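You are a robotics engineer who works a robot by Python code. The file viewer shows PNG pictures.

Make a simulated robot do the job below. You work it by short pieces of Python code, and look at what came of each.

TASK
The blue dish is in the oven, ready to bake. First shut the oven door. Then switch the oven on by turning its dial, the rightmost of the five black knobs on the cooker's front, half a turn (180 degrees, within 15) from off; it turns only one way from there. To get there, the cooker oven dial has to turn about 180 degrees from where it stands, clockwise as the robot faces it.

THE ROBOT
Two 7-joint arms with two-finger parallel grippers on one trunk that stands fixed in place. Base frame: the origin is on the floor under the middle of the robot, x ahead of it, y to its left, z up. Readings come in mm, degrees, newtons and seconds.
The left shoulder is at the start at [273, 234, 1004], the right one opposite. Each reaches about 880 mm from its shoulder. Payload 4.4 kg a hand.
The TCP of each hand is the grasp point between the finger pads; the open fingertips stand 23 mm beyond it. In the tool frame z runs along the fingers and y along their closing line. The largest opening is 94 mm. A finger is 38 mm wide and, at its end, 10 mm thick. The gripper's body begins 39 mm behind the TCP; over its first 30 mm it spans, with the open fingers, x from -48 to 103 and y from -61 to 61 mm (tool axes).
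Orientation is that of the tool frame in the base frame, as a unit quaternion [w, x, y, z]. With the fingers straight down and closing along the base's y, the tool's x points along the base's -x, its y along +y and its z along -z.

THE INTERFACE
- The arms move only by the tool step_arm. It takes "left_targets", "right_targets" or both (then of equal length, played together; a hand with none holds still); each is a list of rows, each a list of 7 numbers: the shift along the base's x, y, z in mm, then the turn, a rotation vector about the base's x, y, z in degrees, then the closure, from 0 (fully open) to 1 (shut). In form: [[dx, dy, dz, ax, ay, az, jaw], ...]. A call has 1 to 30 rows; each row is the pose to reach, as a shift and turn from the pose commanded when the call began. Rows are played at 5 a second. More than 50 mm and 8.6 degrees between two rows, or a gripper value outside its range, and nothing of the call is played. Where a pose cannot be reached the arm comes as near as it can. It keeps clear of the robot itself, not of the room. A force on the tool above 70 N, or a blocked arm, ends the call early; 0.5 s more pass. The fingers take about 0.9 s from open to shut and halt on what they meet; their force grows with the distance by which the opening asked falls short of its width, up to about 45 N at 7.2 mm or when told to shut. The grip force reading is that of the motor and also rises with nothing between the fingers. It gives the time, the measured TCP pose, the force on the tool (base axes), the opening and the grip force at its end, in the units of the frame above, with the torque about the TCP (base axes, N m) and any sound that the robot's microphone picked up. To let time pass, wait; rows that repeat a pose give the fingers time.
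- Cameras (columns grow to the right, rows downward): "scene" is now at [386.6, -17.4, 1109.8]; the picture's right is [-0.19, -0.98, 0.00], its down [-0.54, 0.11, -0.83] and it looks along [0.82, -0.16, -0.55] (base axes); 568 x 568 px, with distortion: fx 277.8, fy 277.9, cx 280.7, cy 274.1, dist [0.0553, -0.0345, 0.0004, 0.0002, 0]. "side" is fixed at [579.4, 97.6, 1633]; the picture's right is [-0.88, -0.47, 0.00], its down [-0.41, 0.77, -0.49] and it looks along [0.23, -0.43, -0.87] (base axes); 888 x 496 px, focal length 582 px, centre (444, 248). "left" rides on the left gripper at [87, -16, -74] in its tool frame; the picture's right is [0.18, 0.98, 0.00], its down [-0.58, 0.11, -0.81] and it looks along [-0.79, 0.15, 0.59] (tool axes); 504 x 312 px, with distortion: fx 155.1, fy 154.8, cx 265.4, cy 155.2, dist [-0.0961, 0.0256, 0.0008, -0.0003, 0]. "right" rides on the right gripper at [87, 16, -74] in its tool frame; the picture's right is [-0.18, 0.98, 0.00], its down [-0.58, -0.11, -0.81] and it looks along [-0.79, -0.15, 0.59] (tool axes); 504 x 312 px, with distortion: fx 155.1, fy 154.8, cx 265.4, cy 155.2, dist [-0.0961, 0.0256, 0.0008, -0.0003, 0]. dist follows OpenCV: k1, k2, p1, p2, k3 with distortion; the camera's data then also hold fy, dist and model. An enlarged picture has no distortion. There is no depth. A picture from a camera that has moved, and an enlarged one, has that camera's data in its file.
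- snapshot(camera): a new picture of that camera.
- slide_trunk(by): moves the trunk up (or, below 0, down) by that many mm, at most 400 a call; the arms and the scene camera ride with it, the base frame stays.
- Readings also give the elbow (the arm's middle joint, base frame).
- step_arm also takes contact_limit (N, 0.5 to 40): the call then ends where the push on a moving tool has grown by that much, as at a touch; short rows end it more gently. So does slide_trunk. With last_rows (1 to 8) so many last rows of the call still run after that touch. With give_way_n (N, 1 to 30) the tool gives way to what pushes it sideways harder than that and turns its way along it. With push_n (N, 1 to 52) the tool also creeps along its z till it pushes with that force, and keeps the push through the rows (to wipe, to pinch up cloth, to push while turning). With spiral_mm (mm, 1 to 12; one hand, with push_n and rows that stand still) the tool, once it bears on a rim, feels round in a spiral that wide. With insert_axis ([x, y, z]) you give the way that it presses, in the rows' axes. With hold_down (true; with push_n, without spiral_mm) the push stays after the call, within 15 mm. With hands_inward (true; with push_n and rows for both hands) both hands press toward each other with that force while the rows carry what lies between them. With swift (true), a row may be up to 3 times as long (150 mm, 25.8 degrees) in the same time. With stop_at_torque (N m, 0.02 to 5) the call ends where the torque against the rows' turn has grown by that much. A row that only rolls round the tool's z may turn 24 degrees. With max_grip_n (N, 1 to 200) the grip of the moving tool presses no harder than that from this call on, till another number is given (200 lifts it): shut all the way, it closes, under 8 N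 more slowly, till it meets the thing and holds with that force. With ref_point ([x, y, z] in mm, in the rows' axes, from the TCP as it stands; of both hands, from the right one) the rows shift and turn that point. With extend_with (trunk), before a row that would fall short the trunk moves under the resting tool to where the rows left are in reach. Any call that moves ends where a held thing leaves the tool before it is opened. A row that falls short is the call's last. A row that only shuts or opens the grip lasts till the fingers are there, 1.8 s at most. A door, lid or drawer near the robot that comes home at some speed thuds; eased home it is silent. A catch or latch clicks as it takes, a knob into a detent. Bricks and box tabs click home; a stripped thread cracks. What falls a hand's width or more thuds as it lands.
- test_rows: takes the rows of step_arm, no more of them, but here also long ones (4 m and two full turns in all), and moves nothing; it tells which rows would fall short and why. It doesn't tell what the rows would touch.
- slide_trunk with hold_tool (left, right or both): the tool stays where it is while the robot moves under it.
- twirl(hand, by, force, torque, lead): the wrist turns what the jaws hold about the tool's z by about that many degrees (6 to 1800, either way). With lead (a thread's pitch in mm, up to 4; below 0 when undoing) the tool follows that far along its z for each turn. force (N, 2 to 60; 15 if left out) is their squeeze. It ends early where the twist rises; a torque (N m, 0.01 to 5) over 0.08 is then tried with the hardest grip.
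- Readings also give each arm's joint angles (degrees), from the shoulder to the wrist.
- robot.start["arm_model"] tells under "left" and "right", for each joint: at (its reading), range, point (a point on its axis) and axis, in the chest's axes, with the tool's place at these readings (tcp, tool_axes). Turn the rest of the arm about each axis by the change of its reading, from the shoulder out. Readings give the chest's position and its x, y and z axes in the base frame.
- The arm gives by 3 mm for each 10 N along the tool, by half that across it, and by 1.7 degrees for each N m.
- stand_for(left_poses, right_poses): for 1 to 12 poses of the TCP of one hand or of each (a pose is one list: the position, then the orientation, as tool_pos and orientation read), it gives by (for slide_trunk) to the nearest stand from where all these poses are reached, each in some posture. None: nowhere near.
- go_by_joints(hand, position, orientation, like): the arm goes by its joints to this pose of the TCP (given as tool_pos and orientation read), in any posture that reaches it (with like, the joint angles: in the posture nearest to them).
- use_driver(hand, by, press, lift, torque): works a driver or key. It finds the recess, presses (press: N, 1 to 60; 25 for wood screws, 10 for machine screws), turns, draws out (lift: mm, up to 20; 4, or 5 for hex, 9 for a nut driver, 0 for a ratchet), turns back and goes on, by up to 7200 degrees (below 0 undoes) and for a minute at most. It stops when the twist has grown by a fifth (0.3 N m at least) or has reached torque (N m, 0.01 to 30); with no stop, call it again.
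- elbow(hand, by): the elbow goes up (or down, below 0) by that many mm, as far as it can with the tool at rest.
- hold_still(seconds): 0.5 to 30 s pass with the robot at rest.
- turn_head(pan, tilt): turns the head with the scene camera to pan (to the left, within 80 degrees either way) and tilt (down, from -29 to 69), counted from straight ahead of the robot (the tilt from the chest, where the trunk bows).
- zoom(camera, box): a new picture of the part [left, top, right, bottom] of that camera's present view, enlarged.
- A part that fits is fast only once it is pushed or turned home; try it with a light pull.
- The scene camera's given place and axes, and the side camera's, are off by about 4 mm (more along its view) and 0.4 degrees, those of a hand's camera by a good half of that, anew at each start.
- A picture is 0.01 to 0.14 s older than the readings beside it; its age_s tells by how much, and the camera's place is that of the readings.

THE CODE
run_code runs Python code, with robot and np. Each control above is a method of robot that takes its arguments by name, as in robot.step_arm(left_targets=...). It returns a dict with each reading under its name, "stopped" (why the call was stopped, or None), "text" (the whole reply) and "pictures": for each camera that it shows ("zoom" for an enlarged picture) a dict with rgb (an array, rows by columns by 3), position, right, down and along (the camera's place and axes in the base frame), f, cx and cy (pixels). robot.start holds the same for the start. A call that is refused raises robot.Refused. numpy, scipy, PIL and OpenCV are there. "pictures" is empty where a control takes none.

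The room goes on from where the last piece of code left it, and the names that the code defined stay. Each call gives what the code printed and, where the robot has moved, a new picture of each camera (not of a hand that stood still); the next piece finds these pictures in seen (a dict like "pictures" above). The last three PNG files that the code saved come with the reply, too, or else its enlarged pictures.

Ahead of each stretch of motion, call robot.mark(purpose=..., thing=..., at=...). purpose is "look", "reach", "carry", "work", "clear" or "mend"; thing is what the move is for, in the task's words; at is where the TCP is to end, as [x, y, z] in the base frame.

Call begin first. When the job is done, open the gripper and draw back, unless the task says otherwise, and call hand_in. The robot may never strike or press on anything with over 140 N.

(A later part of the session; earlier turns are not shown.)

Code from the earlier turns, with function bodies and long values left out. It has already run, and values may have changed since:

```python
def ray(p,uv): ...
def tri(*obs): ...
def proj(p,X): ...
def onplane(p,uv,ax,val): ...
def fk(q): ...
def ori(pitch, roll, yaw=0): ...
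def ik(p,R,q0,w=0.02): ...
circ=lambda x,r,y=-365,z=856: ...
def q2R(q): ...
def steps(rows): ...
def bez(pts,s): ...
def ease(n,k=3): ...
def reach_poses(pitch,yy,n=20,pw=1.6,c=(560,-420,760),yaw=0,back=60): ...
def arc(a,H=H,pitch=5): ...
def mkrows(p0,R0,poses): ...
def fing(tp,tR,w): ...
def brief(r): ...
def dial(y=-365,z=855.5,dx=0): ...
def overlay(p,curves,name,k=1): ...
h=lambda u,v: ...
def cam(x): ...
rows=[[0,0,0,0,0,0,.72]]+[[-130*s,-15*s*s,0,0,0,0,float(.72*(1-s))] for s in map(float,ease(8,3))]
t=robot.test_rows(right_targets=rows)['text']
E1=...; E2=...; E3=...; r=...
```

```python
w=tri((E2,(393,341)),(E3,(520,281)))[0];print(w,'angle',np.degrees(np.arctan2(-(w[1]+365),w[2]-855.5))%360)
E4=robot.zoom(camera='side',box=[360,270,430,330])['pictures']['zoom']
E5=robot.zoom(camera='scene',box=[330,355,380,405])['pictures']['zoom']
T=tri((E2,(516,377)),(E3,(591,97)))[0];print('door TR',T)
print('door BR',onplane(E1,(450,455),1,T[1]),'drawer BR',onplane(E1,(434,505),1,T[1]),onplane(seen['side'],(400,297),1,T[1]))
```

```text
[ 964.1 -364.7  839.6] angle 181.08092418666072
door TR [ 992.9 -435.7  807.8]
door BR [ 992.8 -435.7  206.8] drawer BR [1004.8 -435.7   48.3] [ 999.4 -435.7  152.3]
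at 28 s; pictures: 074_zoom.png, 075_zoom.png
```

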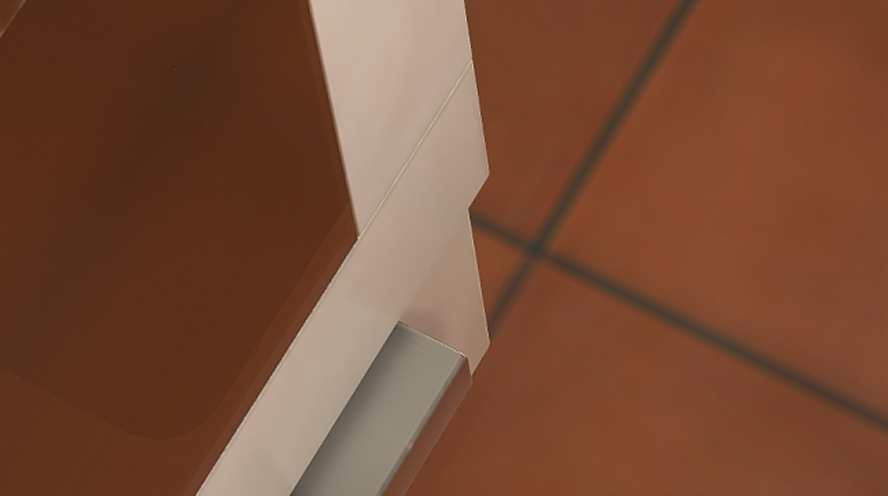

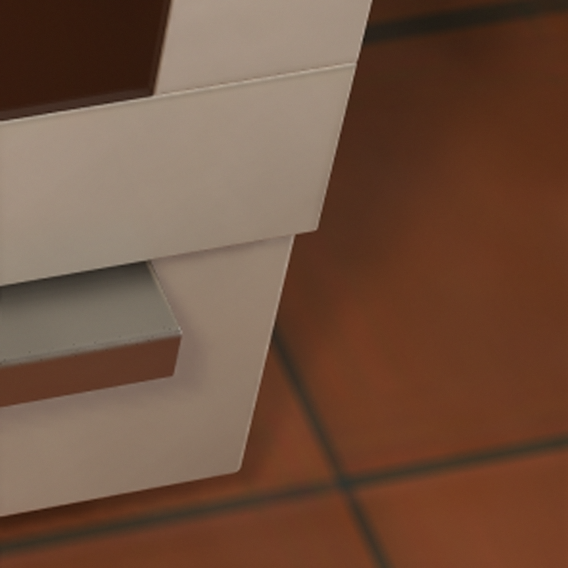

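Request:
hand_in()

```text
Handed in.
```

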